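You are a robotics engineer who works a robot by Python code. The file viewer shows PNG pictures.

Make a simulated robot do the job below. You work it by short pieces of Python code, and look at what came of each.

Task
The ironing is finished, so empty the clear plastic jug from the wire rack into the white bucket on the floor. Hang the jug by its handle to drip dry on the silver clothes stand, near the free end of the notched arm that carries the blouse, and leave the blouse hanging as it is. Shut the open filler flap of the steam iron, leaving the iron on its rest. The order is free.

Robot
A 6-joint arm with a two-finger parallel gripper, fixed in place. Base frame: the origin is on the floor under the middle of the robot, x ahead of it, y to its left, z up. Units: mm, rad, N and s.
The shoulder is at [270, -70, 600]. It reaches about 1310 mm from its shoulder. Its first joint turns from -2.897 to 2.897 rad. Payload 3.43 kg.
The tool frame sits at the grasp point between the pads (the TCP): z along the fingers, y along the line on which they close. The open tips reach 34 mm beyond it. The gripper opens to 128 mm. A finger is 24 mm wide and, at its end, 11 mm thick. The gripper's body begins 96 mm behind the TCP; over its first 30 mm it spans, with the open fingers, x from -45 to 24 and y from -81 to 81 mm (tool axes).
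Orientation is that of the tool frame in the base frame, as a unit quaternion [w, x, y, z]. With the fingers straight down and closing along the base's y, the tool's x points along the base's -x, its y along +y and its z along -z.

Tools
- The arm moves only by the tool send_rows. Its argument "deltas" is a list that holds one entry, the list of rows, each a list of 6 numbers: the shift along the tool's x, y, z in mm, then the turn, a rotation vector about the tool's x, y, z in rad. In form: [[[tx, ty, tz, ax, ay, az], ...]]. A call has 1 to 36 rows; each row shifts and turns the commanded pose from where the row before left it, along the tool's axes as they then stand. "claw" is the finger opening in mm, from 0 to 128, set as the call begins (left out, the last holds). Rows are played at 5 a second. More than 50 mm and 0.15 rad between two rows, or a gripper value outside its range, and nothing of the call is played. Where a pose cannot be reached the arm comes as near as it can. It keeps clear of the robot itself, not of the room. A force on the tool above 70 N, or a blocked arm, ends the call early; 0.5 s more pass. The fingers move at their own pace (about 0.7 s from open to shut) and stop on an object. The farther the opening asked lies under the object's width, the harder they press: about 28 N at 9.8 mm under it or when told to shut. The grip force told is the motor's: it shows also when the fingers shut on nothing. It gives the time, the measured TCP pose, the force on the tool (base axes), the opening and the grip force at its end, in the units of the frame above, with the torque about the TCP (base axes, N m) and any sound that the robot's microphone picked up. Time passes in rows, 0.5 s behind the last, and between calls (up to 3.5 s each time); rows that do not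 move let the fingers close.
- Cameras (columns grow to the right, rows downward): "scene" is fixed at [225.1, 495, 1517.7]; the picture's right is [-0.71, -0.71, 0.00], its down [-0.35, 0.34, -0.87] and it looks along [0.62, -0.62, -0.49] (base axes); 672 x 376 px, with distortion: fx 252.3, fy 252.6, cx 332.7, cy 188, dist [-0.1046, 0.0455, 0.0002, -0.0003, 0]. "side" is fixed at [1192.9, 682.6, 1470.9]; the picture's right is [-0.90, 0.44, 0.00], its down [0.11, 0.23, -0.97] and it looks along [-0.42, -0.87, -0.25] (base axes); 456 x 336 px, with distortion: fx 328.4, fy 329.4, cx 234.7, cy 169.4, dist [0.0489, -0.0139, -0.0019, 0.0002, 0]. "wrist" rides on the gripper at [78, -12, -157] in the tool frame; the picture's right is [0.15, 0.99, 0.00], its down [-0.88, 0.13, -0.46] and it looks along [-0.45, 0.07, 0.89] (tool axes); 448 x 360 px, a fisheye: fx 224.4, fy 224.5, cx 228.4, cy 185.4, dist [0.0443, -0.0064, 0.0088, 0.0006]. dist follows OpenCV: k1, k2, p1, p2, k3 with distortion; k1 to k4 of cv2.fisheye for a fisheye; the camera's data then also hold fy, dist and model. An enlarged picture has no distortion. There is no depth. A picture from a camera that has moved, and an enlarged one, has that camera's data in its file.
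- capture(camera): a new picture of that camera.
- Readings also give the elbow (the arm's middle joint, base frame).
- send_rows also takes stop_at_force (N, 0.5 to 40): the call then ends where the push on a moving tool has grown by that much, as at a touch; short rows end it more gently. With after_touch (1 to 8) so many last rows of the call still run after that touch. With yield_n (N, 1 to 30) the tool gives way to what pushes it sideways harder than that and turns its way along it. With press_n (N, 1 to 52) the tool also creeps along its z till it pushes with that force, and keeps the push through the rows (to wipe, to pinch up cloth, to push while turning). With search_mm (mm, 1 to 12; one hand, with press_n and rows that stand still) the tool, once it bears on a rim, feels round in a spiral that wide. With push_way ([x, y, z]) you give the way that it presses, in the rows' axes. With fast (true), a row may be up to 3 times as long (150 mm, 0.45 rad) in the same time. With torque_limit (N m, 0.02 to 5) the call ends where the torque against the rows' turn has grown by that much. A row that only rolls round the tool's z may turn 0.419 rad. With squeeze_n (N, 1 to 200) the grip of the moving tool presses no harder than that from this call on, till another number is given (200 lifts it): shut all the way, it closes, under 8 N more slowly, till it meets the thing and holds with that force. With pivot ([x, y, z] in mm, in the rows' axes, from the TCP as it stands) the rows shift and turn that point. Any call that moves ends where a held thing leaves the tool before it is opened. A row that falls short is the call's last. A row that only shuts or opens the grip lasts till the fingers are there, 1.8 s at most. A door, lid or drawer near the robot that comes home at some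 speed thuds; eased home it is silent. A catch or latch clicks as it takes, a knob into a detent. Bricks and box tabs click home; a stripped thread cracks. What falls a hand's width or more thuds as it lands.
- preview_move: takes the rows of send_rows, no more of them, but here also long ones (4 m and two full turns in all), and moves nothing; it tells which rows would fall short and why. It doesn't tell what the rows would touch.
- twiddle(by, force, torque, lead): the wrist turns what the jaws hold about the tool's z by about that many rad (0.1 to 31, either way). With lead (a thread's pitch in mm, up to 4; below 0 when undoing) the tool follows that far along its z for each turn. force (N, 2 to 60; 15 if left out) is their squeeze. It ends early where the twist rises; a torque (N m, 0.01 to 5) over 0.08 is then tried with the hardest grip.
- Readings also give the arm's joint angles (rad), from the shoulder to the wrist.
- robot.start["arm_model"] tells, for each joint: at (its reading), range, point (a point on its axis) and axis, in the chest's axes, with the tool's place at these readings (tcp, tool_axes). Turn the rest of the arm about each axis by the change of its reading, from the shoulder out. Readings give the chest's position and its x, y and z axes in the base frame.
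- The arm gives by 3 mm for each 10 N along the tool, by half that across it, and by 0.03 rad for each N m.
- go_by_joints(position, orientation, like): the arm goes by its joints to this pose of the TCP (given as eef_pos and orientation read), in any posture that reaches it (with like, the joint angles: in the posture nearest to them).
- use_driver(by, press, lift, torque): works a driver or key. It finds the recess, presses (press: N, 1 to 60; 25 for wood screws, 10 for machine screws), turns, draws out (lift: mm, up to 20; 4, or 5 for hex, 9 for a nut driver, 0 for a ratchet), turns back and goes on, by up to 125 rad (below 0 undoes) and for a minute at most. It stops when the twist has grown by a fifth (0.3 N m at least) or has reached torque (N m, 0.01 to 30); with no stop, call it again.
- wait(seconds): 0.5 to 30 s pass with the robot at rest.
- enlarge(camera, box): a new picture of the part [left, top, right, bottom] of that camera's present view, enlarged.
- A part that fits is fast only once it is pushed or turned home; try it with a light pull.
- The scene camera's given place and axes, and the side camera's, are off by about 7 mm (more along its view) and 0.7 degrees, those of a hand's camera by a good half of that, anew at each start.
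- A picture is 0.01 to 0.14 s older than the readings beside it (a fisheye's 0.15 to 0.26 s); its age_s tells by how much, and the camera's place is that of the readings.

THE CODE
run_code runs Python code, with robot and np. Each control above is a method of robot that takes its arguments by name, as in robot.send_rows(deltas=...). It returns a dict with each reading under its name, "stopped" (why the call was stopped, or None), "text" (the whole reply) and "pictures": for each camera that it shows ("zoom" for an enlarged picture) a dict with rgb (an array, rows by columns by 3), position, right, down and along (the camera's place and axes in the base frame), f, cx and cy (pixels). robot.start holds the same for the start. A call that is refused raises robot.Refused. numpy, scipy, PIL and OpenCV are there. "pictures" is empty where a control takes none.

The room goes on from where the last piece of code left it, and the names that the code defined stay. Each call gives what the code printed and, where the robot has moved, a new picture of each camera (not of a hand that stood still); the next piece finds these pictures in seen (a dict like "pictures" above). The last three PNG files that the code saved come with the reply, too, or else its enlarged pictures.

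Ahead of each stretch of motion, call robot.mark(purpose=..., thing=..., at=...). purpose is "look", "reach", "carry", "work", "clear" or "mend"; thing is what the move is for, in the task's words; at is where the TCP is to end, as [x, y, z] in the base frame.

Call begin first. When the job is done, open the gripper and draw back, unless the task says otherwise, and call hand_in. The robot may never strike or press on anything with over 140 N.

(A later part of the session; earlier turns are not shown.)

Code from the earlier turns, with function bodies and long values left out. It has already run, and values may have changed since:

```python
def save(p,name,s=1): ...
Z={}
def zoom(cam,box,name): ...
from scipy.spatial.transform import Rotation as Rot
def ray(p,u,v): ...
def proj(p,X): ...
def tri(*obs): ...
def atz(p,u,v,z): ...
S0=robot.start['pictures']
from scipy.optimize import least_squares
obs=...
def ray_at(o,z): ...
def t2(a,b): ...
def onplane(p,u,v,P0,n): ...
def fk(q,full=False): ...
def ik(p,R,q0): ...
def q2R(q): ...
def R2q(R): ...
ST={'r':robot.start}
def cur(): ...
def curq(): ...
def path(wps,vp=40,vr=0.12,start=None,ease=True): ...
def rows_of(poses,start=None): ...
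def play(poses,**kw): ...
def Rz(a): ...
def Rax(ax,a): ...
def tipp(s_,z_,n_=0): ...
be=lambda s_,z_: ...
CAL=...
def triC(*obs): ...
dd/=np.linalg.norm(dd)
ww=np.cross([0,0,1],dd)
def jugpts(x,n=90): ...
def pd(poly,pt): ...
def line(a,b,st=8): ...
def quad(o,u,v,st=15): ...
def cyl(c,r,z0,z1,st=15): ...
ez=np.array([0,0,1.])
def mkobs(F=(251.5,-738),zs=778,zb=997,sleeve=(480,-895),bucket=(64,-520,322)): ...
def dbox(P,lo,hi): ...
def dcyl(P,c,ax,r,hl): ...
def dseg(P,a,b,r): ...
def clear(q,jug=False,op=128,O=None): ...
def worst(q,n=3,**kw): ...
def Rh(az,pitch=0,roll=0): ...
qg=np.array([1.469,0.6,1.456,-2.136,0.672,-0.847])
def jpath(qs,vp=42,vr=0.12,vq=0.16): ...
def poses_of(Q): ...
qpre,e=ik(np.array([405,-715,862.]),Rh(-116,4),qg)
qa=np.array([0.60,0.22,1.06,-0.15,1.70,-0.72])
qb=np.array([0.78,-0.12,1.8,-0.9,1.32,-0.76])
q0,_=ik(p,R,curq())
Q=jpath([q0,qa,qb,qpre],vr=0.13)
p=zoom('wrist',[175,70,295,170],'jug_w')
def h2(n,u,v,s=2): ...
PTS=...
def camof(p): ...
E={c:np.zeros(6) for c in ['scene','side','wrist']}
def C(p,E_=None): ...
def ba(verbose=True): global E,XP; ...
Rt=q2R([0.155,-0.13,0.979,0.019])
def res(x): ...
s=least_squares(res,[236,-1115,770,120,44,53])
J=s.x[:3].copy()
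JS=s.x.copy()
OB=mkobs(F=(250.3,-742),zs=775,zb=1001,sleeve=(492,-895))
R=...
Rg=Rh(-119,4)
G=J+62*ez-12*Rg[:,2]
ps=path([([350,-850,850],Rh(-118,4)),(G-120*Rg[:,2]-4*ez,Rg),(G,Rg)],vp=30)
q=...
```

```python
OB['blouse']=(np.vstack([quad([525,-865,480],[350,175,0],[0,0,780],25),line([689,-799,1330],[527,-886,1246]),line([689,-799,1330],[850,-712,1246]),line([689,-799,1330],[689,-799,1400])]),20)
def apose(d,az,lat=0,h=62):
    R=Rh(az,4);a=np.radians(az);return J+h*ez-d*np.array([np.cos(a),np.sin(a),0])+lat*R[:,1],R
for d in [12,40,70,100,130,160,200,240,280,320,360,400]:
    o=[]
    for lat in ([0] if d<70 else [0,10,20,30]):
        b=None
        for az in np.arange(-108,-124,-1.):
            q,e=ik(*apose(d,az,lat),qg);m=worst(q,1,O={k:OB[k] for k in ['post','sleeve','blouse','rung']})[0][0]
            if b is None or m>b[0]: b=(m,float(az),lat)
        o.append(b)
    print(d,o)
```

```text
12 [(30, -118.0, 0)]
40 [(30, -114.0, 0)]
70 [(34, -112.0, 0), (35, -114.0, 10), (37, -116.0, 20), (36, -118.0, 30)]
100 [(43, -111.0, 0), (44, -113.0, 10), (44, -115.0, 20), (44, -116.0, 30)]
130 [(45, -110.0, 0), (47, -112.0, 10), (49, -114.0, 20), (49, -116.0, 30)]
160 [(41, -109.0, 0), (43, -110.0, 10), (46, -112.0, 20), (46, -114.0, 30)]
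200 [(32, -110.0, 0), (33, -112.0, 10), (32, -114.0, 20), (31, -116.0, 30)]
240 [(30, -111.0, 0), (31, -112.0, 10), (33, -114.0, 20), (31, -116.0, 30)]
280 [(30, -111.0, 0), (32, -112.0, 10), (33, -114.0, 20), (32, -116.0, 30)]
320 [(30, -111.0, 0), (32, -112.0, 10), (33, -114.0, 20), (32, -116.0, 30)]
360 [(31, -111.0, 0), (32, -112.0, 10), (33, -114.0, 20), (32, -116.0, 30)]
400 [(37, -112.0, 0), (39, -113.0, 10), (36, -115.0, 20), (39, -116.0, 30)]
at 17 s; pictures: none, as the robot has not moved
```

```python
ps=path([apose(360,-114.5,22,76),apose(220,-114,20,68),apose(125,-114,17,64)],vp=30)
q=curq();m=[]
for a,b in ps:
    q,e=ik(a,b,q);m.append(worst(q,1)[0])
print(m)
robot.mark(purpose='reach',thing='clear plastic jug',at=[float(x) for x in apose(12,-117)[0]])
play(ps)
p=zoom('wrist',[140,50,320,210],'jug_w2');save(p,'jug_w2.png',2)
p=zoom('scene',[470,140,620,260],'rack3');save(p,'rack3.png',2)
```

```text
[(54, 'sleeve', 'fing'), (43, 'sleeve', 'fing'), (34, 'sleeve', 'fing'), (33, 'sleeve', 'fing'), (34, 'post', 'fing'), (34, 'post', 'fing'), (34, 'post', 'body'), (32, 'shelf', 'body'), (27, 'shelf', 'body'), (25, 'shelf', 'body'), (24, 'shelf', 'body'), (23, 'shelf', 'body'), (23, 'shelf', 'body')]
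time: 20.1
eef_pos: [271.1, -1005.1, 842.3]
orientation: [-0.573, -0.398, 0.613, -0.37]
contact_force: [-0.6, 0.6, 0.5]
torque: [-0.02, -0.01, -0.01]
opening: 127.8
grasp_force: 0.1
joint angles: [1.424, 0.436, 0.0, 1.73, -2.227, 0.747, -0.717]
elbow: [310.0, -350.5, 1098.0]
joints allow a turn about the tool's z of: [3.665, -2.269]
chest position: [269.8, -2.1, 598.4]
chest axes: [[1.0, -0.0001, -0.0012], [0.0001, 1.0, 0.003], [0.0012, -0.003, 1.0]]
target [  271.525 -1005.183   842.886]
jug_w2 (448, 448, 3) {'position': array([ 344.3, -872.4,  930.9]), 'right': array([-0.905,  0.397,  0.149]), 'down': array([ 0.092,  0.526, -0.846]), 'along': array([-0.414, -0.752, -0.513]), 'f': 471.6, 'cx': 219.5, 'cy': 365.4, 'age_s': 0.229}
rack3 (378, 672, 3) {'position': array([ 225.1,  495. , 1517.7]), 'right': array([-0.705, -0.709,  0.   ]), 'down': array([-0.345,  0.343, -0.874]), 'along': array([ 0.619, -0.616, -0.487]), 'f': 749.8, 'cx': -326.7, 'cy': 151.0, 'age_s': 0.106}
at 20 s; pictures: scene, wrist, side, jug_w2.png, rack3.png
```

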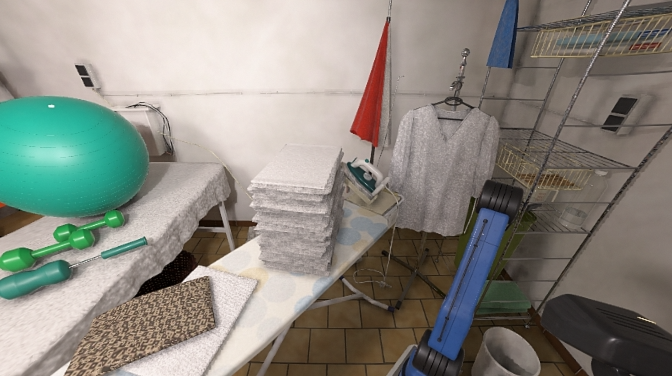

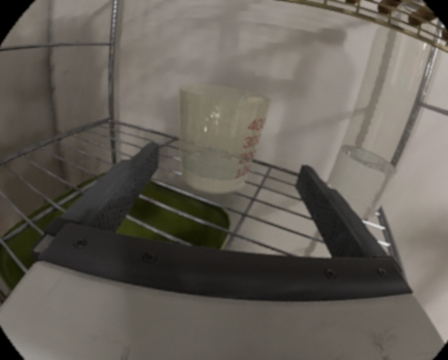

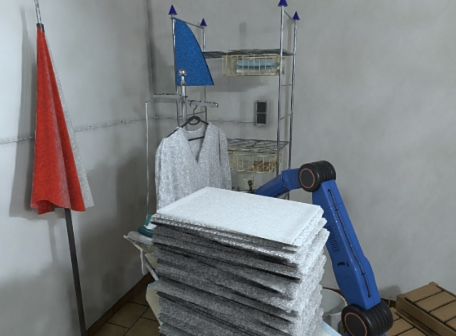

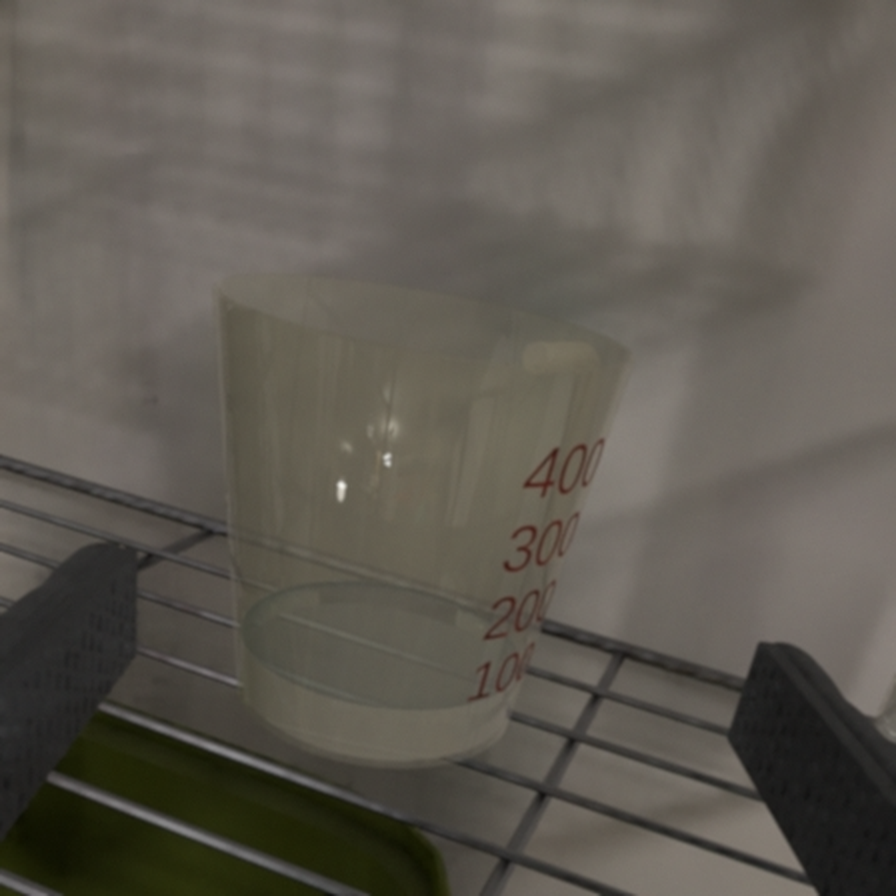

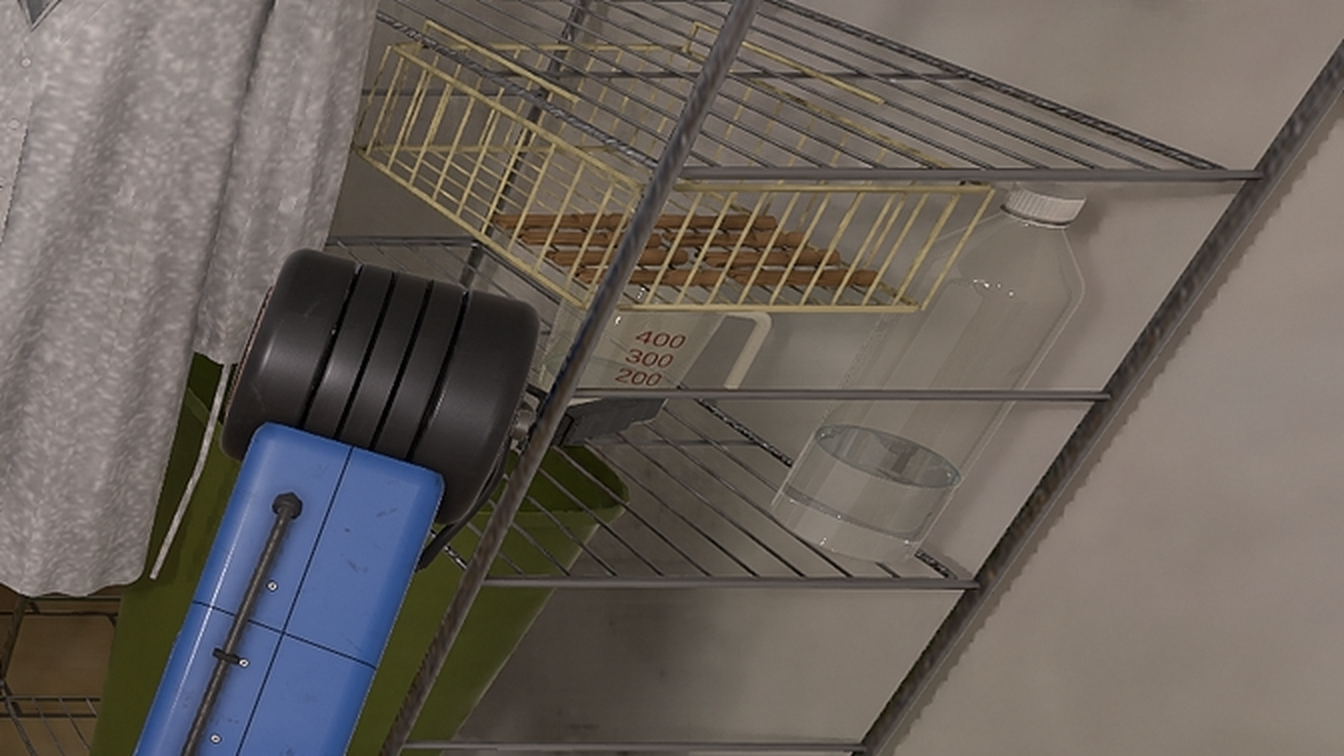

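```python
def res(x):
    b,t=jugpts(x);o=[]
    for n,T,B,w in [('jug_d',[(183,247),(250,208),(370,196),(480,208),(370,299),(250,287)],[],.5),('jug2',[(780,189),(880,172),(340,50)],[(220,410),(245,465),(420,533),(560,554),(630,543)],.5),
        ('jug_w',[(196,192),(260,184),(400,205),(507,238),(330,230)],[(204,520),(260,556),(340,569),(410,562)],1),
        ('jug_w2',[(213,287),(280,273),(420,286),(560,320),(632,355),(340,338),(450,358)],[(245,700),(310,752),(400,768),(470,756),(508,728)],1)]:
        c=C(n);o+=[w*pd(proj(c,t)*2+.5,np.array(pt)) for pt in T]+[w*pd(proj(c,b)*2+.5,np.array(pt)) for pt in B]
    return o
s=least_squares(res,JS);print(s.x,s.fun.round(0))
print(triC(*PTS['400'],h2('jug_w2',570,467)),triC(*PTS['hcorner'],h2('jug_w2',587,355)),triC(*PTS['crossB'],h2('jug_w2',624,650)))
print('root',triC(h2('jug_d',482,246),h2('jug_w',441,250),h2('jug_w2',538,358),h2('jug2',862,167)))
J=s.x[:3].copy();JS=s.x.copy()
```

```text
[  236.022 -1119.51    780.693   113.859    44.923    56.53 ] [4. 1. 0. 2. 2. 0. 4. 4. 2. 6. 1. 6. 5. 1. 6. 0. 3. 6. 2. 6. 4. 2. 3. 8. 2. 3. 0. 2. 1. 0. 7. 1. 3. 3. 5.]
(array([  212.3, -1076.8,   868.9]), [0.8, 2.3, 1.9, 3.9]) (array([  157.9, -1162.6,   879.7]), [2.6, 1.6, 4.5, 4.4]) (array([  119. , -1146. ,   774.6]), [1.7, 2.4, 2.5])
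root (array([  185.2, -1148.7,   880.9]), [3.0, 1.9, 4.3, 1.0])
at 20 s; pictures: none, as the robot has not moved
```

```python
J=np.array([236,-1122,779.])
G,Rg=apose(10,-117,0,60)
def jframe(az): return Rz(az)   # x toward the handle, z up the axis
RJ_t=Rg.T@jframe(208.5);pJ_t=Rg.T@(J-G)   # jug frame in the tool frame
def tool_from_jug(Pw,Rj,pj):
    R=Rj@RJ_t.T;return Pw-R@(pJ_t+RJ_t@np.array(pj,float)),R
B0=XP['collar'].copy();B1=XP['bartip'].copy();bdir=B1-B0;bdir[2]=0;bdir/=np.linalg.norm(bdir);haz=np.degrees(np.arctan2(bdir[1],bdir[0]))+90;print(bdir,haz)
JG=dict(z=10,xb=-60,ang=34.5);print(RJ_t,pJ_t)
Ph=B1-35*bdir+[0,0,13]
for dz,t in [(95,0),(50,0),(0,0),(0,20),(0,40),(0,55)]:
    p_,R_=tool_from_jug(Ph+dz*ez,jframe(haz)@Rax([0,1,0],-t),[71,0,99.5])
    q,e=ik(p_,R_,np.array([.6,.3,.8,-1.6,1.7,-1.2]));print(dz,t,p_.round(0),q.round(2),round(e,1),fk(q,1)[2][4].round(0),worst(q,4,op=100,jug=True))
print([ (n,(u,v)) for n,u,v in obs][:1])
p=zoom('scene',[465,315,550,376],'bucket2');p=zoom('side',[310,275,370,325],'bucket2d')
```

```text
[-0.235  0.972  0.   ] 193.5645878691684
[[ 0.057  0.04   0.998]
 [ 0.566 -0.824  0.   ]
 [ 0.822  0.565 -0.07 ]] [-59.156  -0.     14.161]
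95 0 [ 731. -623. 1450.] [ 0.52  0.62  0.17 -1.68  1.66 -2.35] 52.2 [ 863. -412. 1415.] [(-13, 'bar', 'jug'), (89, 'board', 'upper'), (97, 'blouse', 'jug'), (115, 'ant', 'body')]
50 0 [ 731. -623. 1405.] [ 0.53  0.65  0.17 -1.67  1.71 -2.33] 26.1 [ 880. -423. 1397.] [(-3, 'bar', 'jug'), (77, 'blouse', 'jug'), (79, 'board', 'upper'), (100, 'ant', 'body')]
0 0 [ 731. -623. 1355.] [ 0.53  0.61  0.32 -1.64  1.77 -2.21] 0.0 [ 898. -437. 1373.] [(-1, 'bar', 'handle'), (55, 'blouse', 'jug'), (83, 'ant', 'body'), (95, 'board', 'upper')]
0 20 [ 713. -627. 1330.] [ 0.55  0.36  0.97 -1.82  1.68 -2.04] 0.0 [ 874. -442. 1276.] [(1, 'bar', 'jug'), (51, 'blouse', 'fing'), (92, 'ant', 'body'), (159, 'stack', 'fore')]
0 40 [ 688. -633. 1313.] [ 0.61  0.25  1.31 -2.07  1.59 -2.02] 0.0 [ 820. -456. 1194.] [(-2, 'bar', 'jug'), (53, 'blouse', 'fing'), (116, 'ant', 'body'), (144, 'iron', 'wrist')]
0 55 [ 667. -638. 1307.] [ 0.68  0.18  1.5  -2.27  1.51 -2.02] 0.0 [ 763. -469. 1148.] [(-5, 'bar', 'jug'), (56, 'blouse', 'fing'), (124, 'iron', 'wrist'), (148, 'ant', 'body')]
[('bucket', (329, 160))]
bucket2 (378, 672, 3) {'position': array([ 225.1,  495. , 1517.7]), 'right': array([-0.705, -0.709,  0.   ]), 'down': array([-0.345,  0.343, -0.874]), 'along': array([ 0.619, -0.616, -0.487]), 'f': 1425.1, 'cx': -709.0, 'cy': -750.5, 'age_s': 0.106}
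bucket2d (334, 456, 3) {'position': array([1192.9,  682.6, 1470.9]), 'right': array([-0.899,  0.438,  0.   ]), 'down': array([ 0.11 ,  0.226, -0.968]), 'along': array([-0.424, -0.87 , -0.252]), 'f': 2221.5, 'cx': -476.6, 'cy': -705.4, 'age_s': 0.086}
at 20 s; pictures: bucket2.png, bucket2d.png
```

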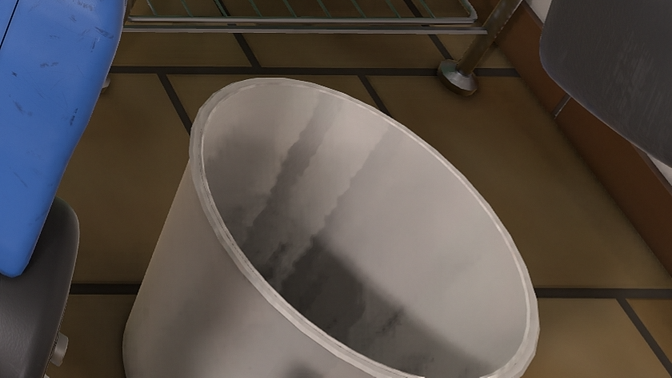

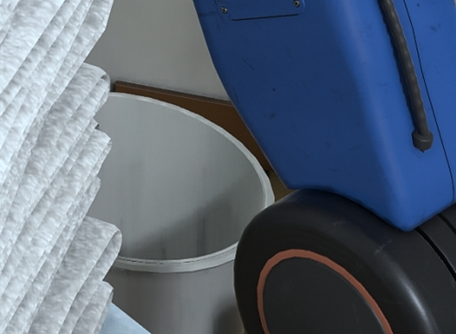

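```python
bo=[('bucket2',u,v) for u,v in [(195,145),(215,98),(265,81),(340,94),(420,139),(490,209),(533,300),(522,365),(400,375),(320,335),(250,270),(210,205)]]+[('bucket2d',u,v) for u,v in [(115,94),(170,105),(230,135),(262,172),(269,200),(232,252),(180,265),(125,263)]]
def res(x):
    o=[]
    for n,u,v in bo:
        a,d=ray(C(n),u,v);o.append(np.linalg.norm((a+d*(x[2]-a[2])/d[2])[:2]-x[:2])-x[3])
    return o
s=least_squares(res,[60,-550,280,113]);print(s.x,s.fun.round(0));BK=s.x.copy()
OB['bucket']=(cyl(BK,BK[3]+3,150,BK[2],10),2)
OB['plat']=(quad([-250,-245,400],[690,0,0],[0,480,0],20),0)
OB['lowshelf']=(quad([250,-742,100],600*ww,390*dd),5)
OB['bin']=(cyl((420,-1050),190,100,720,25),0)
for az in [-140,-160,-180]:
  for sgn in [1,-1]:
    q=np.array([1.3,.5,2.3,-2.2,1.3,-.9])
    for roll in [0,60,90,125]:
        R=Rh(az,4,sgn*roll);lip=pJ_t+RJ_t@np.array([0,0,114.])+np.array([0,sgn*56,0])
        p_=np.r_[BK[:2],0]-R@lip;p_[2]=BK[2]+115
        q,e=ik(p_,R,q);print(az,sgn*roll,p_.round(0),q.round(2),round(e,1),'lipz',round((p_+R@lip)[2]-BK[2]),worst(q,3,op=100,jug=True))
```

```text
[  50.411 -536.529  299.661  112.152] [ 1.  0. -1. -1.  0.  0. -0.  1. -2. -0.  0. -0. -0.  1.  1. -0. -1. -0.  0.  1.]
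-140 0 [  94. -573.  415.] [ 1.52  0.95  2.57 -2.18  1.73  0.31] 10.7 lipz 169 [(47, 'bucket', 'jug'), (101, 'post', 'elbow'), (111, 'rung', 'elbow')]
-140 60 [ 102. -591.  415.] [ 1.5   0.93  2.56 -2.19  1.71  1.33] 0.0 lipz 93 [(35, 'bucket', 'body'), (107, 'post', 'elbow'), (114, 'rung', 'elbow')]
-140 90 [  87. -577.  415.] [ 1.54  0.95  2.57 -2.21  1.73  1.87] 8.1 lipz 59 [(35, 'bucket', 'body'), (104, 'post', 'elbow'), (113, 'rung', 'elbow')]
-140 125 [  59. -546.  415.] [ 1.61  0.99  2.57 -2.23  1.79  2.51] 30.9 lipz 38 [(25, 'bucket', 'body'), (92, 'post', 'elbow'), (107, 'plat', 'wrist')]
-140 0 [  22. -487.  415.] [ 1.72  1.1   2.57 -2.24  1.94  0.4 ] 69.5 lipz 169 [(27, 'bucket', 'jug'), (63, 'post', 'elbow'), (78, 'shelf', 'elbow')]
-140 -60 [   6. -476.  415.] [ 1.79  1.12  2.57 -2.3   1.99 -0.65] 75.0 lipz 93 [(3, 'bucket', 'body'), (73, 'post', 'elbow'), (77, 'plat', 'wrist')]
-140 -90 [  17. -493.  415.] [ 1.74  1.08  2.57 -2.28  1.93 -1.19] 64.9 lipz 59 [(0, 'bucket', 'body'), (67, 'post', 'elbow'), (84, 'shelf', 'elbow')]
-140 -125 [  43. -526.  415.] [ 1.65  1.02  2.57 -2.24  1.84 -1.84] 44.0 lipz 38 [(17, 'bucket', 'body'), (83, 'post', 'elbow'), (100, 'plat', 'wrist')]
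-160 0 [  79. -586.  415.] [ 1.47  0.9   2.42 -1.83  1.55  0.18] 0.0 lipz 169 [(51, 'bucket', 'jug'), (115, 'post', 'elbow'), (119, 'rung', 'body')]
-160 60 [  81. -606.  415.] [ 1.47  0.9   2.38 -1.83  1.54  1.18] 0.0 lipz 93 [(35, 'bucket', 'body'), (111, 'post', 'body'), (116, 'rung', 'body')]
-160 90 [  71. -587.  415.] [ 1.49  0.9   2.42 -1.84  1.55  1.74] 0.0 lipz 59 [(39, 'bucket', 'body'), (115, 'post', 'elbow'), (120, 'rung', 'elbow')]
-160 125 [  55. -548.  415.] [ 1.52  0.92  2.5  -1.88  1.58  2.44] 0.0 lipz 38 [(40, 'bucket', 'body'), (113, 'post', 'elbow'), (119, 'rung', 'elbow')]
-160 0 [  41. -480.  415.] [ 1.54  0.97  2.57 -1.85  1.63  0.38] 22.4 lipz 169 [(48, 'bucket', 'jug'), (97, 'post', 'elbow'), (110, 'rung', 'elbow')]
-160 -60 [  29. -464.  415.] [ 1.57  1.    2.57 -1.85  1.65 -0.65] 33.7 lipz 93 [(20, 'bucket', 'body'), (92, 'post', 'elbow'), (108, 'plat', 'wrist')]
-160 -90 [  34. -484.  415.] [ 1.56  0.97  2.57 -1.87  1.64 -1.2 ] 19.7 lipz 59 [(30, 'bucket', 'body'), (99, 'post', 'elbow'), (111, 'rung', 'elbow')]
-160 -125 [  47. -524.  415.] [ 1.54  0.93  2.54 -1.89  1.61 -1.87] 0.0 lipz 38 [(40, 'bucket', 'body'), (110, 'post', 'elbow'), (117, 'rung', 'elbow')]
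-180 0 [  60. -593.  415.] [ 1.49  0.9   2.23 -1.49  1.5  -0.01] 0.0 lipz 169 [(51, 'bucket', 'jug'), (70, 'post', 'body'), (75, 'rung', 'body')]
-180 60 [  55. -612.  415.] [ 1.51  0.91  2.19 -1.5   1.5   1.01] 0.0 lipz 93 [(35, 'bucket', 'body'), (72, 'post', 'body'), (77, 'rung', 'body')]
-180 90 [  53. -591.  415.] [ 1.51  0.9   2.24 -1.51  1.5   1.57] 0.0 lipz 59 [(39, 'bucket', 'body'), (89, 'post', 'fore0'), (97, 'shelf', 'fore0')]
-180 125 [  51. -549.  415.] [ 1.51  0.9   2.32 -1.51  1.5   2.26] 0.0 lipz 38 [(40, 'bucket', 'body'), (103, 'post', 'fore0'), (111, 'shelf', 'fore0')]
-180 0 [  60. -481.  415.] [ 1.47  0.91  2.46 -1.49  1.48  0.23] 0.0 lipz 169 [(51, 'bucket', 'jug'), (113, 'post', 'elbow'), (119, 'rung', 'elbow')]
-180 -60 [  55. -461.  415.] [ 1.48  0.92  2.5  -1.5   1.48 -0.78] 0.0 lipz 93 [(35, 'bucket', 'body'), (111, 'post', 'elbow'), (117, 'rung', 'elbow')]
-180 -90 [  53. -482.  415.] [ 1.49  0.91  2.46 -1.51  1.49 -1.35] 0.0 lipz 59 [(39, 'bucket', 'body'), (114, 'post', 'elbow'), (119, 'rung', 'elbow')]
-180 -125 [  51. -524.  415.] [ 1.5   0.9   2.37 -1.51  1.49 -2.05] 0.0 lipz 38 [(40, 'bucket', 'body'), (112, 'post', 'fore0'), (119, 'shelf', 'fore0')]
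at 20 s; pictures: none, as the robot has not moved
```

```python
ps=path([apose(60,-114.3,3,61),(G,Rg)],vp=22)
q=curq();m=[]
for a,b in ps:
    q,e=ik(a,b,q);m.append(worst(q,2))
print(m)
robot.mark(purpose='reach',thing='clear plastic jug',at=[float(x) for x in G])
r=play(ps)
if not r['stopped'] and np.linalg.norm(r['contact_force'])<3:
    r=robot.send_rows(deltas=[[[0]*6]],claw=80,squeeze_n=25);ST['r']=r;print(r['text'])
p=zoom('wrist',[120,20,350,230],'jug_w3');save(p,'jug_w3.png',2)
p=zoom('scene',[515,182,570,216],'jug3');save(p,'jug3.png',2)
```

```text
[[(22, 'shelf', 'body'), (44, 'basket', 'cam')], [(22, 'shelf', 'body'), (43, 'sleeve', 'wrist')], [(21, 'shelf', 'body'), (37, 'sleeve', 'wrist')], [(18, 'shelf', 'wrist'), (33, 'sleeve', 'wrist')], [(16, 'shelf', 'wrist'), (31, 'sleeve', 'wrist')], [(16, 'shelf', 'wrist'), (31, 'sleeve', 'wrist')], [(15, 'shelf', 'wrist'), (29, 'post', 'fore')], [(15, 'shelf', 'wrist'), (27, 'post', 'fore')]]
time: 22.1
eef_pos: [239.6, -1114.9, 838.2]
orientation: [-0.581, -0.383, 0.624, -0.355]
contact_force: [0.1, 0.0, -0.2]
torque: [-0.01, 0.02, -0.04]
opening: 127.8
grasp_force: 0.1
joint angles: [1.47, 0.614, 0.0, 1.424, -2.101, 0.675, -0.881]
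elbow: [307.8, -433.3, 1041.1]
joints allow a turn about the tool's z of: [3.84, -2.094]
chest position: [269.8, -2.4, 598.4]
chest axes: [[1.0, 0.0001, -0.0012], [0.0, 1.0, 0.0035], [0.0012, -0.0035, 1.0]]
target [  240.54 -1113.09   839.  ]
time: 23.9
eef_pos: [239.8, -1114.5, 838.4]
orientation: [-0.581, -0.382, 0.624, -0.357]
contact_force: [-0.5, 0.9, 2.1]
mean force: [0.16, -0.14, 0.68]
torque: [-0.02, -0.02, -0.01]
opening: 100.5
grasp_force: 24.1
joint angles: [1.47, 0.614, 0.0, 1.426, -2.103, 0.675, -0.874]
elbow: [305.4, -433.9, 1041.1]
joints allow a turn about the tool's z of: [3.84, -2.094]
chest position: [269.8, -2.3, 598.4]
chest axes: [[1.0, 0.0, -0.0012], [0.0, 1.0, 0.0034], [0.0012, -0.0034, 1.0]]
jug_w3 (448, 448, 3) {'position': array([ 318.3, -985.5,  928.8]), 'right': array([-0.886,  0.44 ,  0.144]), 'down': array([ 0.121,  0.52 , -0.846]), 'along': array([-0.447, -0.733, -0.514]), 'f': 331.7, 'cx': 208.2, 'cy': 350.1, 'age_s': 0.222}
jug3 (378, 672, 3) {'position': array([ 225.1,  495. , 1517.7]), 'right': array([-0.705, -0.709,  0.   ]), 'down': array([-0.345,  0.343, -0.874]), 'along': array([ 0.619, -0.616, -0.487]), 'f': 2635.7, 'cx': -1980.3, 'cy': 67.4, 'age_s': 0.099}
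at 24 s; pictures: scene, wrist, side, jug_w3.png, jug3.png
```

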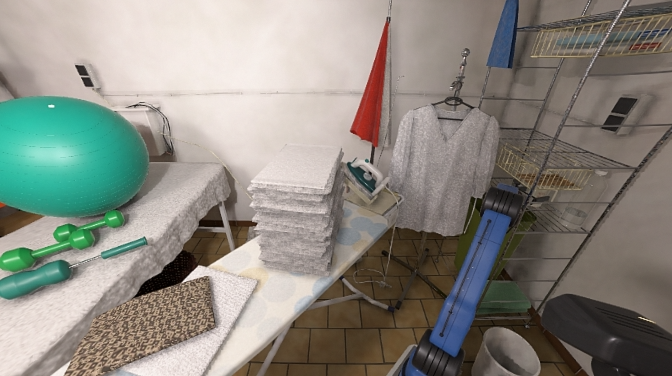

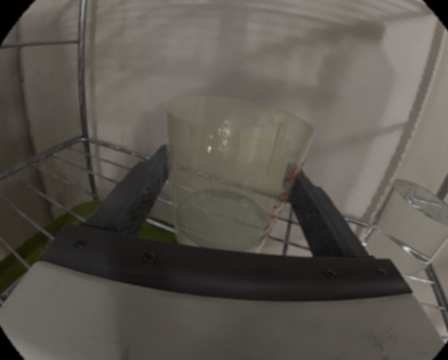

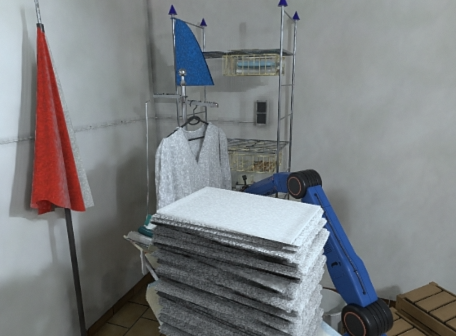

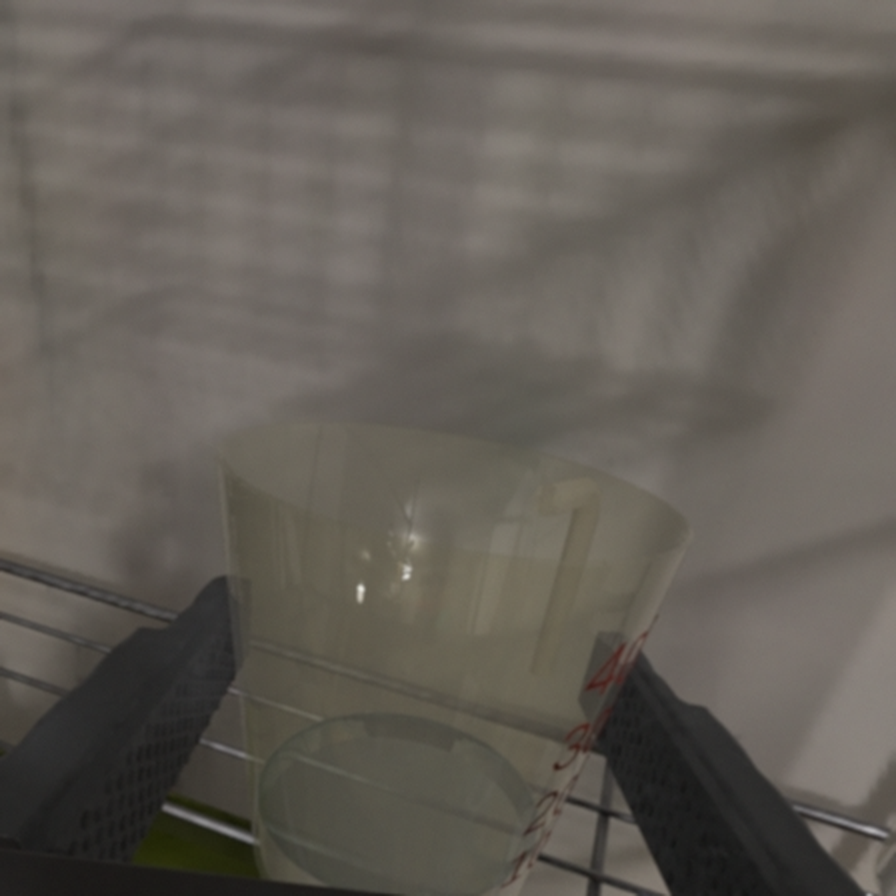

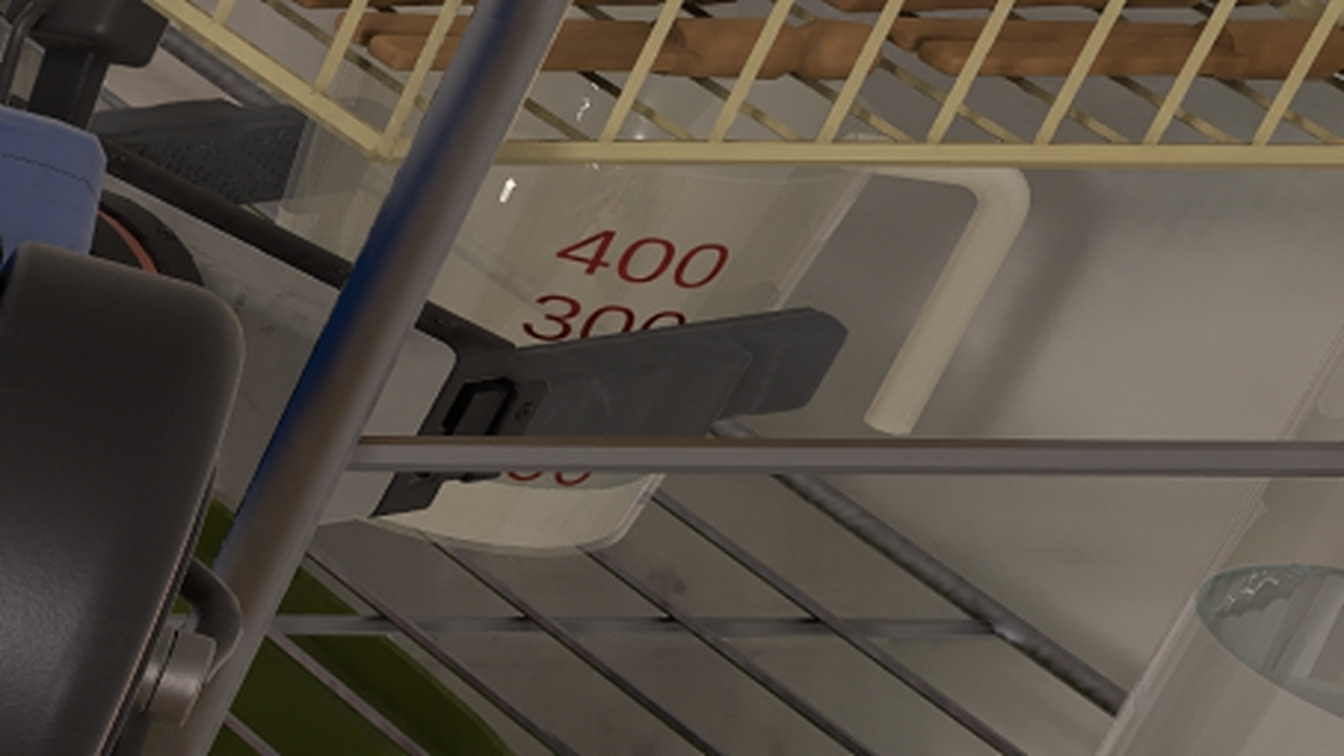

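```python
GRASP=cur();Z['jug_w3']['tool']=cur();Z['jug3']['tool']=cur()
lip=pJ_t+RJ_t@np.array([0,0,114.])+np.array([0,-56,0])
def pour(roll,zt,back=0,az=-180):
    R=Rh(az,4,-roll);yv=Rh(az,4)[:,1]
    p_=np.r_[BK[:2],0]+back*yv-R@lip;p_[2]=BK[2]+zt;return p_,R
P0=pour(0,150,50)
wps=[apose(12,-117,0,72),apose(50,-114.3,3,78),apose(125,-114,17,79),apose(220,-114,20,80),apose(360,-114.5,22,80),(np.array([395,-690,858.]),Rh(-119,4)),(np.array([375,-610,820.]),Rh(-132,4)),(np.array([240,-545,640.]),Rh(-158,4)),P0]
ps=path(wps,vp=32,vr=0.1);print(len(ps))
q=curq()
for a,b in ps:
    q,e=ik(a,b,q);print(a.round(0),q.round(2),round(e,1),worst(q,3,op=100,jug=True))
rw=rows_of(ps);print(robot.preview_move(deltas=[rows_of(ps[1::2])])['text'])
```

```text
36
[  241. -1112.   850.] [ 1.47  0.62  1.41 -2.09  0.67 -0.9 ] 0.0 [(9, 'shelf', 'jug'), (28, 'post', 'fore'), (32, 'rung', 'fore')]
[  247. -1097.   855.] [ 1.47  0.58  1.46 -2.12  0.66 -0.86] 0.0 [(14, 'shelf', 'jug'), (30, 'basket', 'cam'), (30, 'post', 'fore')]
[  257. -1064.   857.] [ 1.46  0.52  1.56 -2.18  0.67 -0.8 ] 0.0 [(16, 'shelf', 'jug'), (28, 'basket', 'cam'), (35, 'sleeve', 'wrist')]
[  263. -1033.   858.] [ 1.44  0.47  1.64 -2.2   0.7  -0.77] 0.0 [(17, 'shelf', 'jug'), (28, 'basket', 'cam'), (42, 'sleeve', 'wrist')]
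[  271. -1003.   858.] [ 1.43  0.43  1.72 -2.21  0.73 -0.74] 0.0 [(17, 'shelf', 'jug'), (28, 'basket', 'cam'), (48, 'sleeve', 'body')]
[ 281. -973.  858.] [ 1.41  0.39  1.79 -2.21  0.76 -0.72] 0.0 [(17, 'shelf', 'jug'), (30, 'basket', 'cam'), (38, 'sleeve', 'body')]
[ 294. -944.  859.] [ 1.38  0.34  1.85 -2.21  0.79 -0.72] 0.0 [(18, 'shelf', 'jug'), (34, 'sleeve', 'body'), (35, 'post', 'body')]
[ 306. -915.  859.] [ 1.35  0.31  1.91 -2.19  0.82 -0.71] 0.0 [(18, 'shelf', 'jug'), (32, 'post', 'body'), (34, 'sleeve', 'body')]
[ 319. -886.  859.] [ 1.32  0.27  1.96 -2.17  0.85 -0.71] 0.0 [(18, 'shelf', 'jug'), (32, 'post', 'body'), (36, 'sleeve', 'body')]
[ 333. -857.  859.] [ 1.28  0.23  2.02 -2.14  0.89 -0.72] 0.0 [(18, 'shelf', 'jug'), (39, 'post', 'body'), (48, 'sleeve', 'body')]
[ 347. -829.  859.] [ 1.25  0.2   2.06 -2.12  0.92 -0.72] 0.0 [(18, 'shelf', 'jug'), (47, 'sleeve', 'fing'), (49, 'post', 'fing')]
[ 360. -800.  859.] [ 1.2   0.16  2.11 -2.08  0.95 -0.73] 0.0 [(18, 'shelf', 'jug'), (48, 'post', 'fing'), (48, 'sleeve', 'fing')]
[ 371. -771.  859.] [ 1.16  0.13  2.15 -2.04  1.   -0.74] 0.0 [(18, 'shelf', 'jug'), (46, 'post', 'fing'), (51, 'sleeve', 'fing')]
[ 383. -740.  859.] [ 1.1   0.11  2.19 -1.97  1.06 -0.76] 0.0 [(35, 'shelf', 'handle'), (50, 'post', 'fing'), (63, 'sleeve', 'fing')]
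[ 393. -710.  858.] [ 1.05  0.08  2.22 -1.91  1.11 -0.78] 0.0 [(46, 'shelf', 'handle'), (47, 'post', 'handle'), (69, 'rung', 'handle')]
[ 395. -680.  857.] [ 1.    0.06  2.25 -1.85  1.18 -0.79] 0.0 [(46, 'post', 'handle'), (62, 'shelf', 'handle'), (68, 'rung', 'handle')]
[ 389. -648.  846.] [ 0.96  0.05  2.29 -1.77  1.27 -0.79] 0.0 [(58, 'post', 'handle'), (71, 'board', 'wrist'), (76, 'shelf', 'handle')]
[ 380. -620.  829.] [ 0.93  0.06  2.32 -1.69  1.36 -0.76] 0.0 [(56, 'board', 'wrist'), (81, 'post', 'handle'), (94, 'shelf', 'handle')]
[ 370. -604.  812.] [ 0.91  0.08  2.34 -1.64  1.42 -0.72] 0.0 [(48, 'board', 'wrist'), (99, 'post', 'handle'), (110, 'shelf', 'handle')]
[ 357. -592.  792.] [ 0.92  0.11  2.37 -1.6   1.46 -0.67] 0.0 [(48, 'board', 'wrist'), (107, 'post', 'jug'), (118, 'shelf', 'jug')]
[ 340. -583.  768.] [ 0.93  0.15  2.39 -1.57  1.49 -0.61] 0.0 [(58, 'board', 'wrist'), (106, 'post', 'jug'), (116, 'shelf', 'jug')]
[ 321. -575.  742.] [ 0.96  0.19  2.41 -1.54  1.5  -0.54] 0.0 [(74, 'board', 'fore'), (106, 'post', 'jug'), (113, 'shelf', 'jug')]
[ 301. -569.  716.] [ 0.99  0.23  2.44 -1.52  1.52 -0.47] 0.0 [(90, 'board', 'fore'), (105, 'post', 'fing'), (114, 'shelf', 'jug')]
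[ 280. -562.  689.] [ 1.02  0.29  2.45 -1.5   1.53 -0.4 ] 0.0 [(101, 'post', 'fing'), (105, 'board', 'fore'), (123, 'rung', 'jug')]
[ 259. -554.  663.] [ 1.05  0.34  2.47 -1.48  1.53 -0.33] 0.0 [(105, 'post', 'fing'), (118, 'board', 'fore'), (121, 'rung', 'fing')]
[ 239. -545.  639.] [ 1.09  0.39  2.48 -1.45  1.53 -0.27] 0.0 [(116, 'post', 'fing'), (123, 'rung', 'fing'), (130, 'board', 'fore')]
[ 220. -534.  617.] [ 1.12  0.43  2.5  -1.45  1.53 -0.21] 0.0 [(131, 'post', 'fing'), (136, 'plat', 'upper'), (136, 'rung', 'fing')]
[ 201. -523.  594.] [ 1.15  0.48  2.52 -1.44  1.52 -0.14] 0.0 [(136, 'plat', 'upper'), (149, 'post', 'fing'), (153, 'rung', 'fing')]
[ 181. -511.  573.] [ 1.19  0.53  2.54 -1.44  1.51 -0.08] 0.0 [(136, 'plat', 'upper'), (166, 'post', 'fing'), (167, 'board', 'fore')]
[ 162. -499.  551.] [ 1.22  0.58  2.55 -1.44  1.5  -0.01] 0.0 [(136, 'plat', 'upper'), (176, 'post', 'body'), (181, 'board', 'fore')]
[ 142. -486.  530.] [ 1.27  0.63  2.56 -1.44  1.49  0.05] 0.0 [(136, 'plat', 'upper'), (166, 'bucket', 'jug'), (183, 'post', 'body')]
[ 122. -473.  509.] [ 1.31  0.68  2.57 -1.44  1.49  0.11] 2.5 [(136, 'plat', 'upper'), (145, 'bucket', 'jug'), (191, 'post', 'body')]
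[ 102. -459.  489.] [ 1.36  0.74  2.57 -1.44  1.48  0.16] 4.9 [(124, 'bucket', 'jug'), (136, 'plat', 'upper'), (183, 'post', 'elbow')]
[  81. -445.  469.] [ 1.41  0.79  2.57 -1.45  1.48  0.22] 6.1 [(102, 'bucket', 'jug'), (128, 'plat', 'body'), (156, 'post', 'elbow')]
[  67. -435.  456.] [ 1.44  0.83  2.57 -1.46  1.48  0.25] 6.3 [(89, 'bucket', 'jug'), (118, 'plat', 'body'), (140, 'post', 'elbow')]
[  60. -431.  450.] [ 1.46  0.85  2.57 -1.47  1.48  0.27] 6.2 [(82, 'bucket', 'jug'), (113, 'plat', 'body'), (134, 'post', 'elbow')]
would fall short: row 16, 17, 18 (row 16: joint 3 at its end (1 is at the shoulder); short by 44.0 mm and 0.035 rad; no clear posture reaches the last pose from here; it does with the tool turned by [0.0, 0.262, 0.0] rad about the base axes)
at 24 s; pictures: scene, wrist, side
```

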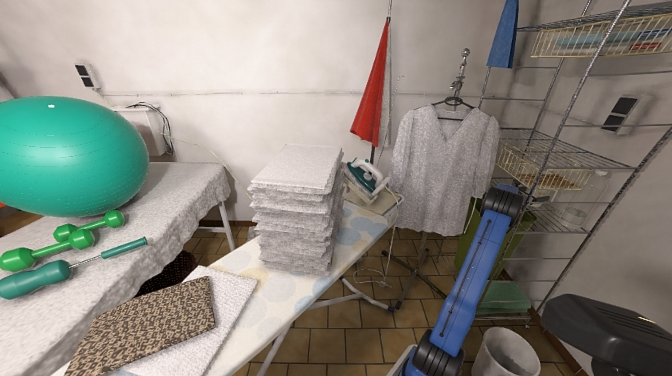

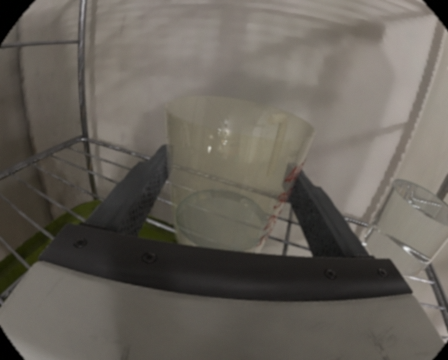

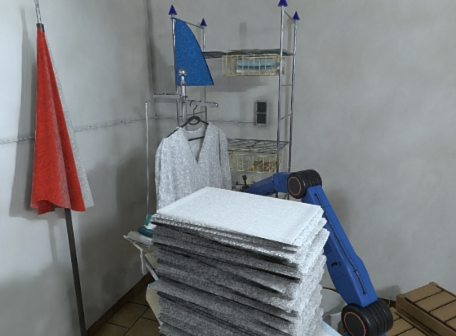

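```python
Z['w0']=S0['wrist'];Z['s0']=S0['scene']
print(triC(h2('w0',245,285),h2('bl_s',352,660)), [atz(C('w0'),u/2,v/2,820).tolist() for u,v in [(245,285),(195,320),(600,300),(180,305),(5,355),(100,312)]])
print([atz(C('bl_s'),u/2,v/2,820).tolist() for u,v in [(352,660),(270,750),(395,545),(385,500)]])
lip=pJ_t+RJ_t@np.array([0,0,114.])+np.array([0,56,0])
def pour(roll,zt,back=0,az=-170):
    R=Rh(az,4,roll);yv=Rh(az,4)[:,1]
    p_=np.r_[BK[:2],0]-back*yv-R@lip;p_[2]=BK[2]+zt;return p_,R
P0=pour(15,150,10)
wps=[apose(12,-117,0,72),apose(50,-114.3,3,78),apose(125,-114,17,79),apose(220,-114,20,80),apose(360,-114.5,22,80),(np.array([392,-690,858.]),Rh(-117,4)),(np.array([360,-612,815.]),Rh(-128,4)),(np.array([230,-575,635.]),Rh(-153,4)),P0]
ps=path(wps,vp=30,vr=0.1);print(len(ps))
q=curq()
for a,b in ps:
    q,e=ik(a,b,q);print(a.round(0),q.round(2),round(e,1),worst(q,3,op=100,jug=True))
rw=rows_of(ps);print(robot.preview_move(deltas=[rows_of(ps[::-2][::-1])])['text'])
```

```text
(array([ 669.1, -300. ,  821.8]), [2.2, 2.2]) [[668.0, -301.3, 820.0], [697.0, -342.0, 820.0], [647.0, -73.0, 820.0], [687.0, -353.4, 820.0], [753.8, -571.9, 820.0], [699.4, -430.9, 820.0]]
[[671.7, -301.3, 820.0], [650.8, -151.7, 820.0], [751.5, -497.2, 820.0], [810.8, -569.3, 820.0]]
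37
[  241. -1112.   849.] [ 1.47  0.62  1.41 -2.09  0.67 -0.9 ] 0.0 [(8, 'shelf', 'jug'), (28, 'post', 'fore'), (32, 'rung', 'fore')]
[  246. -1099.   855.] [ 1.47  0.59  1.45 -2.12  0.66 -0.87] 0.0 [(14, 'shelf', 'jug'), (30, 'post', 'fore'), (31, 'basket', 'cam')]
[  256. -1069.   857.] [ 1.46  0.53  1.55 -2.18  0.67 -0.8 ] 0.0 [(16, 'shelf', 'jug'), (28, 'basket', 'cam'), (34, 'sleeve', 'wrist')]
[  262. -1040.   858.] [ 1.44  0.48  1.62 -2.2   0.7  -0.77] 0.0 [(16, 'shelf', 'jug'), (28, 'basket', 'cam'), (40, 'sleeve', 'wrist')]
[  269. -1011.   858.] [ 1.43  0.44  1.7  -2.21  0.72 -0.74] 0.0 [(17, 'shelf', 'jug'), (28, 'basket', 'cam'), (48, 'sleeve', 'body')]
[ 277. -983.  858.] [ 1.41  0.4   1.76 -2.22  0.75 -0.73] 0.0 [(17, 'shelf', 'jug'), (29, 'basket', 'cam'), (40, 'sleeve', 'body')]
[ 288. -956.  859.] [ 1.39  0.36  1.82 -2.21  0.78 -0.72] 0.0 [(18, 'shelf', 'jug'), (34, 'basket', 'cam'), (34, 'sleeve', 'body')]
[ 300. -929.  859.] [ 1.37  0.32  1.88 -2.2   0.8  -0.71] 0.0 [(18, 'shelf', 'jug'), (32, 'post', 'body'), (34, 'sleeve', 'body')]
[ 312. -902.  859.] [ 1.34  0.29  1.93 -2.18  0.83 -0.71] 0.0 [(18, 'shelf', 'jug'), (32, 'post', 'body'), (35, 'sleeve', 'body')]
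[ 325. -875.  859.] [ 1.31  0.26  1.98 -2.16  0.86 -0.71] 0.0 [(18, 'shelf', 'jug'), (33, 'post', 'body'), (39, 'sleeve', 'body')]
[ 338. -849.  859.] [ 1.27  0.22  2.03 -2.14  0.9  -0.72] 0.0 [(18, 'shelf', 'jug'), (45, 'post', 'body'), (47, 'sleeve', 'fing')]
[ 350. -822.  859.] [ 1.24  0.19  2.07 -2.11  0.93 -0.72] 0.0 [(18, 'shelf', 'jug'), (47, 'sleeve', 'fing'), (49, 'post', 'fing')]
[ 362. -795.  859.] [ 1.2   0.16  2.12 -2.08  0.96 -0.73] 0.0 [(18, 'shelf', 'jug'), (48, 'post', 'fing'), (48, 'sleeve', 'fing')]
[ 372. -768.  859.] [ 1.16  0.13  2.16 -2.04  1.   -0.74] 0.0 [(19, 'shelf', 'jug'), (46, 'post', 'fing'), (52, 'sleeve', 'fing')]
[ 382. -739.  859.] [ 1.11  0.1   2.2  -1.99  1.04 -0.75] 0.0 [(35, 'shelf', 'handle'), (48, 'post', 'fing'), (65, 'sleeve', 'fing')]
[ 390. -710.  858.] [ 1.06  0.07  2.23 -1.95  1.08 -0.76] 0.0 [(45, 'shelf', 'handle'), (47, 'post', 'handle'), (68, 'rung', 'handle')]
[ 392. -683.  857.] [ 1.03  0.04  2.27 -1.9   1.13 -0.78] 0.0 [(44, 'post', 'handle'), (58, 'shelf', 'handle'), (66, 'rung', 'handle')]
[ 385. -654.  848.] [ 0.99  0.03  2.31 -1.84  1.21 -0.77] 0.0 [(49, 'post', 'handle'), (68, 'shelf', 'handle'), (76, 'rung', 'handle')]
[ 373. -628.  832.] [ 0.96  0.03  2.35 -1.79  1.27 -0.74] 0.0 [(66, 'post', 'handle'), (73, 'board', 'wrist'), (79, 'shelf', 'handle')]
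[ 360. -612.  814.] [ 0.96  0.04  2.38 -1.75  1.33 -0.7 ] 0.0 [(65, 'board', 'wrist'), (81, 'post', 'handle'), (93, 'shelf', 'handle')]
[ 346. -603.  796.] [ 0.96  0.07  2.4  -1.72  1.37 -0.66] 0.0 [(66, 'board', 'wrist'), (91, 'post', 'jug'), (103, 'shelf', 'jug')]
[ 331. -596.  775.] [ 0.97  0.1   2.42 -1.69  1.4  -0.61] 0.0 [(73, 'board', 'wrist'), (90, 'post', 'jug'), (100, 'shelf', 'jug')]
[ 314. -589.  751.] [ 0.99  0.15  2.45 -1.67  1.43 -0.55] 0.0 [(88, 'board', 'wrist'), (90, 'post', 'jug'), (98, 'shelf', 'jug')]
[ 297. -584.  726.] [ 1.02  0.19  2.46 -1.65  1.45 -0.48] 0.0 [(90, 'post', 'jug'), (97, 'shelf', 'jug'), (106, 'board', 'fore')]
[ 278. -580.  700.] [ 1.05  0.25  2.48 -1.63  1.47 -0.42] 0.0 [(87, 'post', 'fing'), (102, 'shelf', 'jug'), (108, 'rung', 'jug')]
[ 260. -577.  674.] [ 1.08  0.3   2.48 -1.61  1.48 -0.35] 0.0 [(83, 'post', 'fing'), (103, 'rung', 'jug'), (113, 'shelf', 'jug')]
[ 241. -575.  650.] [ 1.11  0.36  2.49 -1.6   1.49 -0.3 ] 0.0 [(83, 'post', 'fing'), (96, 'rung', 'fing'), (129, 'shelf', 'jug')]
[ 223. -575.  627.] [ 1.15  0.42  2.48 -1.59  1.5  -0.23] 0.0 [(88, 'post', 'fing'), (93, 'rung', 'fing'), (136, 'plat', 'upper')]
[ 205. -576.  604.] [ 1.19  0.47  2.48 -1.6   1.5  -0.15] 0.0 [(94, 'post', 'fing'), (99, 'rung', 'fing'), (136, 'plat', 'upper')]
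[ 187. -578.  581.] [ 1.23  0.53  2.47 -1.6   1.5  -0.07] 0.0 [(100, 'post', 'fing'), (106, 'rung', 'fing'), (136, 'plat', 'upper')]
[ 169. -581.  559.] [ 1.27  0.58  2.46 -1.61  1.51  0.  ] 0.0 [(104, 'post', 'fing'), (112, 'rung', 'fing'), (136, 'plat', 'upper')]
[ 150. -585.  537.] [ 1.31  0.63  2.44 -1.62  1.51  0.07] 0.0 [(100, 'post', 'body'), (111, 'rung', 'body'), (136, 'plat', 'upper')]
[ 131. -590.  515.] [ 1.35  0.69  2.41 -1.63  1.51  0.13] 0.0 [(89, 'post', 'body'), (108, 'rung', 'body'), (136, 'plat', 'upper')]
[ 112. -596.  493.] [ 1.39  0.74  2.38 -1.64  1.51  0.18] 0.0 [(81, 'post', 'body'), (103, 'rung', 'body'), (129, 'bucket', 'jug')]
[  92. -603.  471.] [ 1.43  0.78  2.35 -1.64  1.5   0.22] 0.0 [(74, 'post', 'body'), (89, 'rung', 'body'), (109, 'bucket', 'jug')]
[  79. -609.  457.] [ 1.46  0.81  2.32 -1.65  1.5   0.24] 0.0 [(67, 'post', 'body'), (78, 'rung', 'body'), (93, 'bucket', 'jug')]
[  73. -612.  450.] [ 1.47  0.83  2.3  -1.65  1.5   0.25] 0.0 [(64, 'post', 'body'), (73, 'rung', 'body'), (85, 'bucket', 'jug')]
every row is in reach
at 24 s; pictures: scene, wrist, side
```

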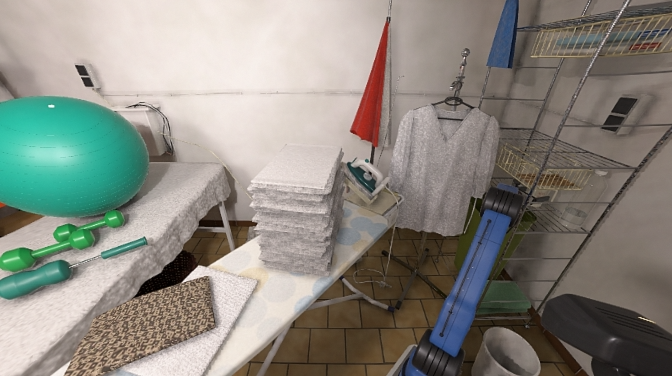

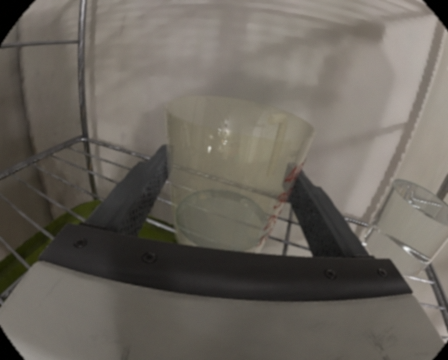

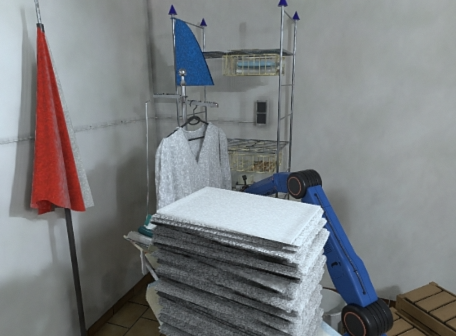

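```python
robot.mark(purpose='carry',thing='clear plastic jug',at=[float(x) for x in P0[0]])
p,R=cur()
first=[(p+4*ez,R)]
ps=first+path(wps,vp=33,vr=0.1,start=first[0]);print(len(ps))
assert len(ps)<=36
r=play(ps)
p=zoom('wrist',[80,20,400,260],'jug_w4');p['tool']=cur();save(p,'jug_w4.png',2)
p=zoom('scene',[455,290,560,376],'pour_s');p['tool']=cur();save(p,'pour_s.png',2)
p=zoom('side',[300,250,380,325],'pour_d');p['tool']=cur();save(p,'pour_d.png',2)
```

```text
35
time: 31.9
eef_pos: [74.6, -610.1, 451.1]
orientation: [-0.666, 0.032, 0.73, -0.148]
contact_force: [0.2, -0.8, -1.5]
torque: [0.0, -0.04, 0.03]
opening: 100.2
grasp_force: 22.1
joint angles: [1.468, 0.819, 0.0, 2.314, -1.642, 1.501, 0.255]
elbow: [316.0, -515.1, 957.2]
joints allow a turn about the tool's z of: [2.618, -3.142]
chest position: [269.8, -2.2, 598.4]
chest axes: [[1.0, -0.0001, -0.0012], [0.0001, 1.0, 0.0032], [0.0012, -0.0032, 1.0]]
target [  72.718 -612.017  449.661]
jug_w4 (448, 448, 3) {'position': array([ 221.8, -575.4,  539.7]), 'right': array([-0.165,  0.98 , -0.111]), 'down': array([ 0.524, -0.008, -0.852]), 'along': array([-0.835, -0.199, -0.512]), 'f': 214.6, 'cx': 200.3, 'cy': 298.0, 'age_s': 0.242}
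pour_s (378, 672, 3) {'position': array([ 225.1,  495. , 1517.7]), 'right': array([-0.705, -0.709,  0.   ]), 'down': array([-0.345,  0.343, -0.874]), 'along': array([ 0.619, -0.616, -0.487]), 'f': 1013.7, 'cx': -405.3, 'cy': -424.8, 'age_s': 0.086}
pour_d (334, 456, 3) {'position': array([1192.9,  682.6, 1470.9]), 'right': array([-0.899,  0.438,  0.   ]), 'down': array([ 0.11 ,  0.226, -0.968]), 'along': array([-0.424, -0.87 , -0.252]), 'f': 1481.0, 'cx': -241.9, 'cy': -359.4, 'age_s': 0.099}
at 32 s; pictures: scene, wrist, side, jug_w4.png, pour_s.png, pour_d.png
```

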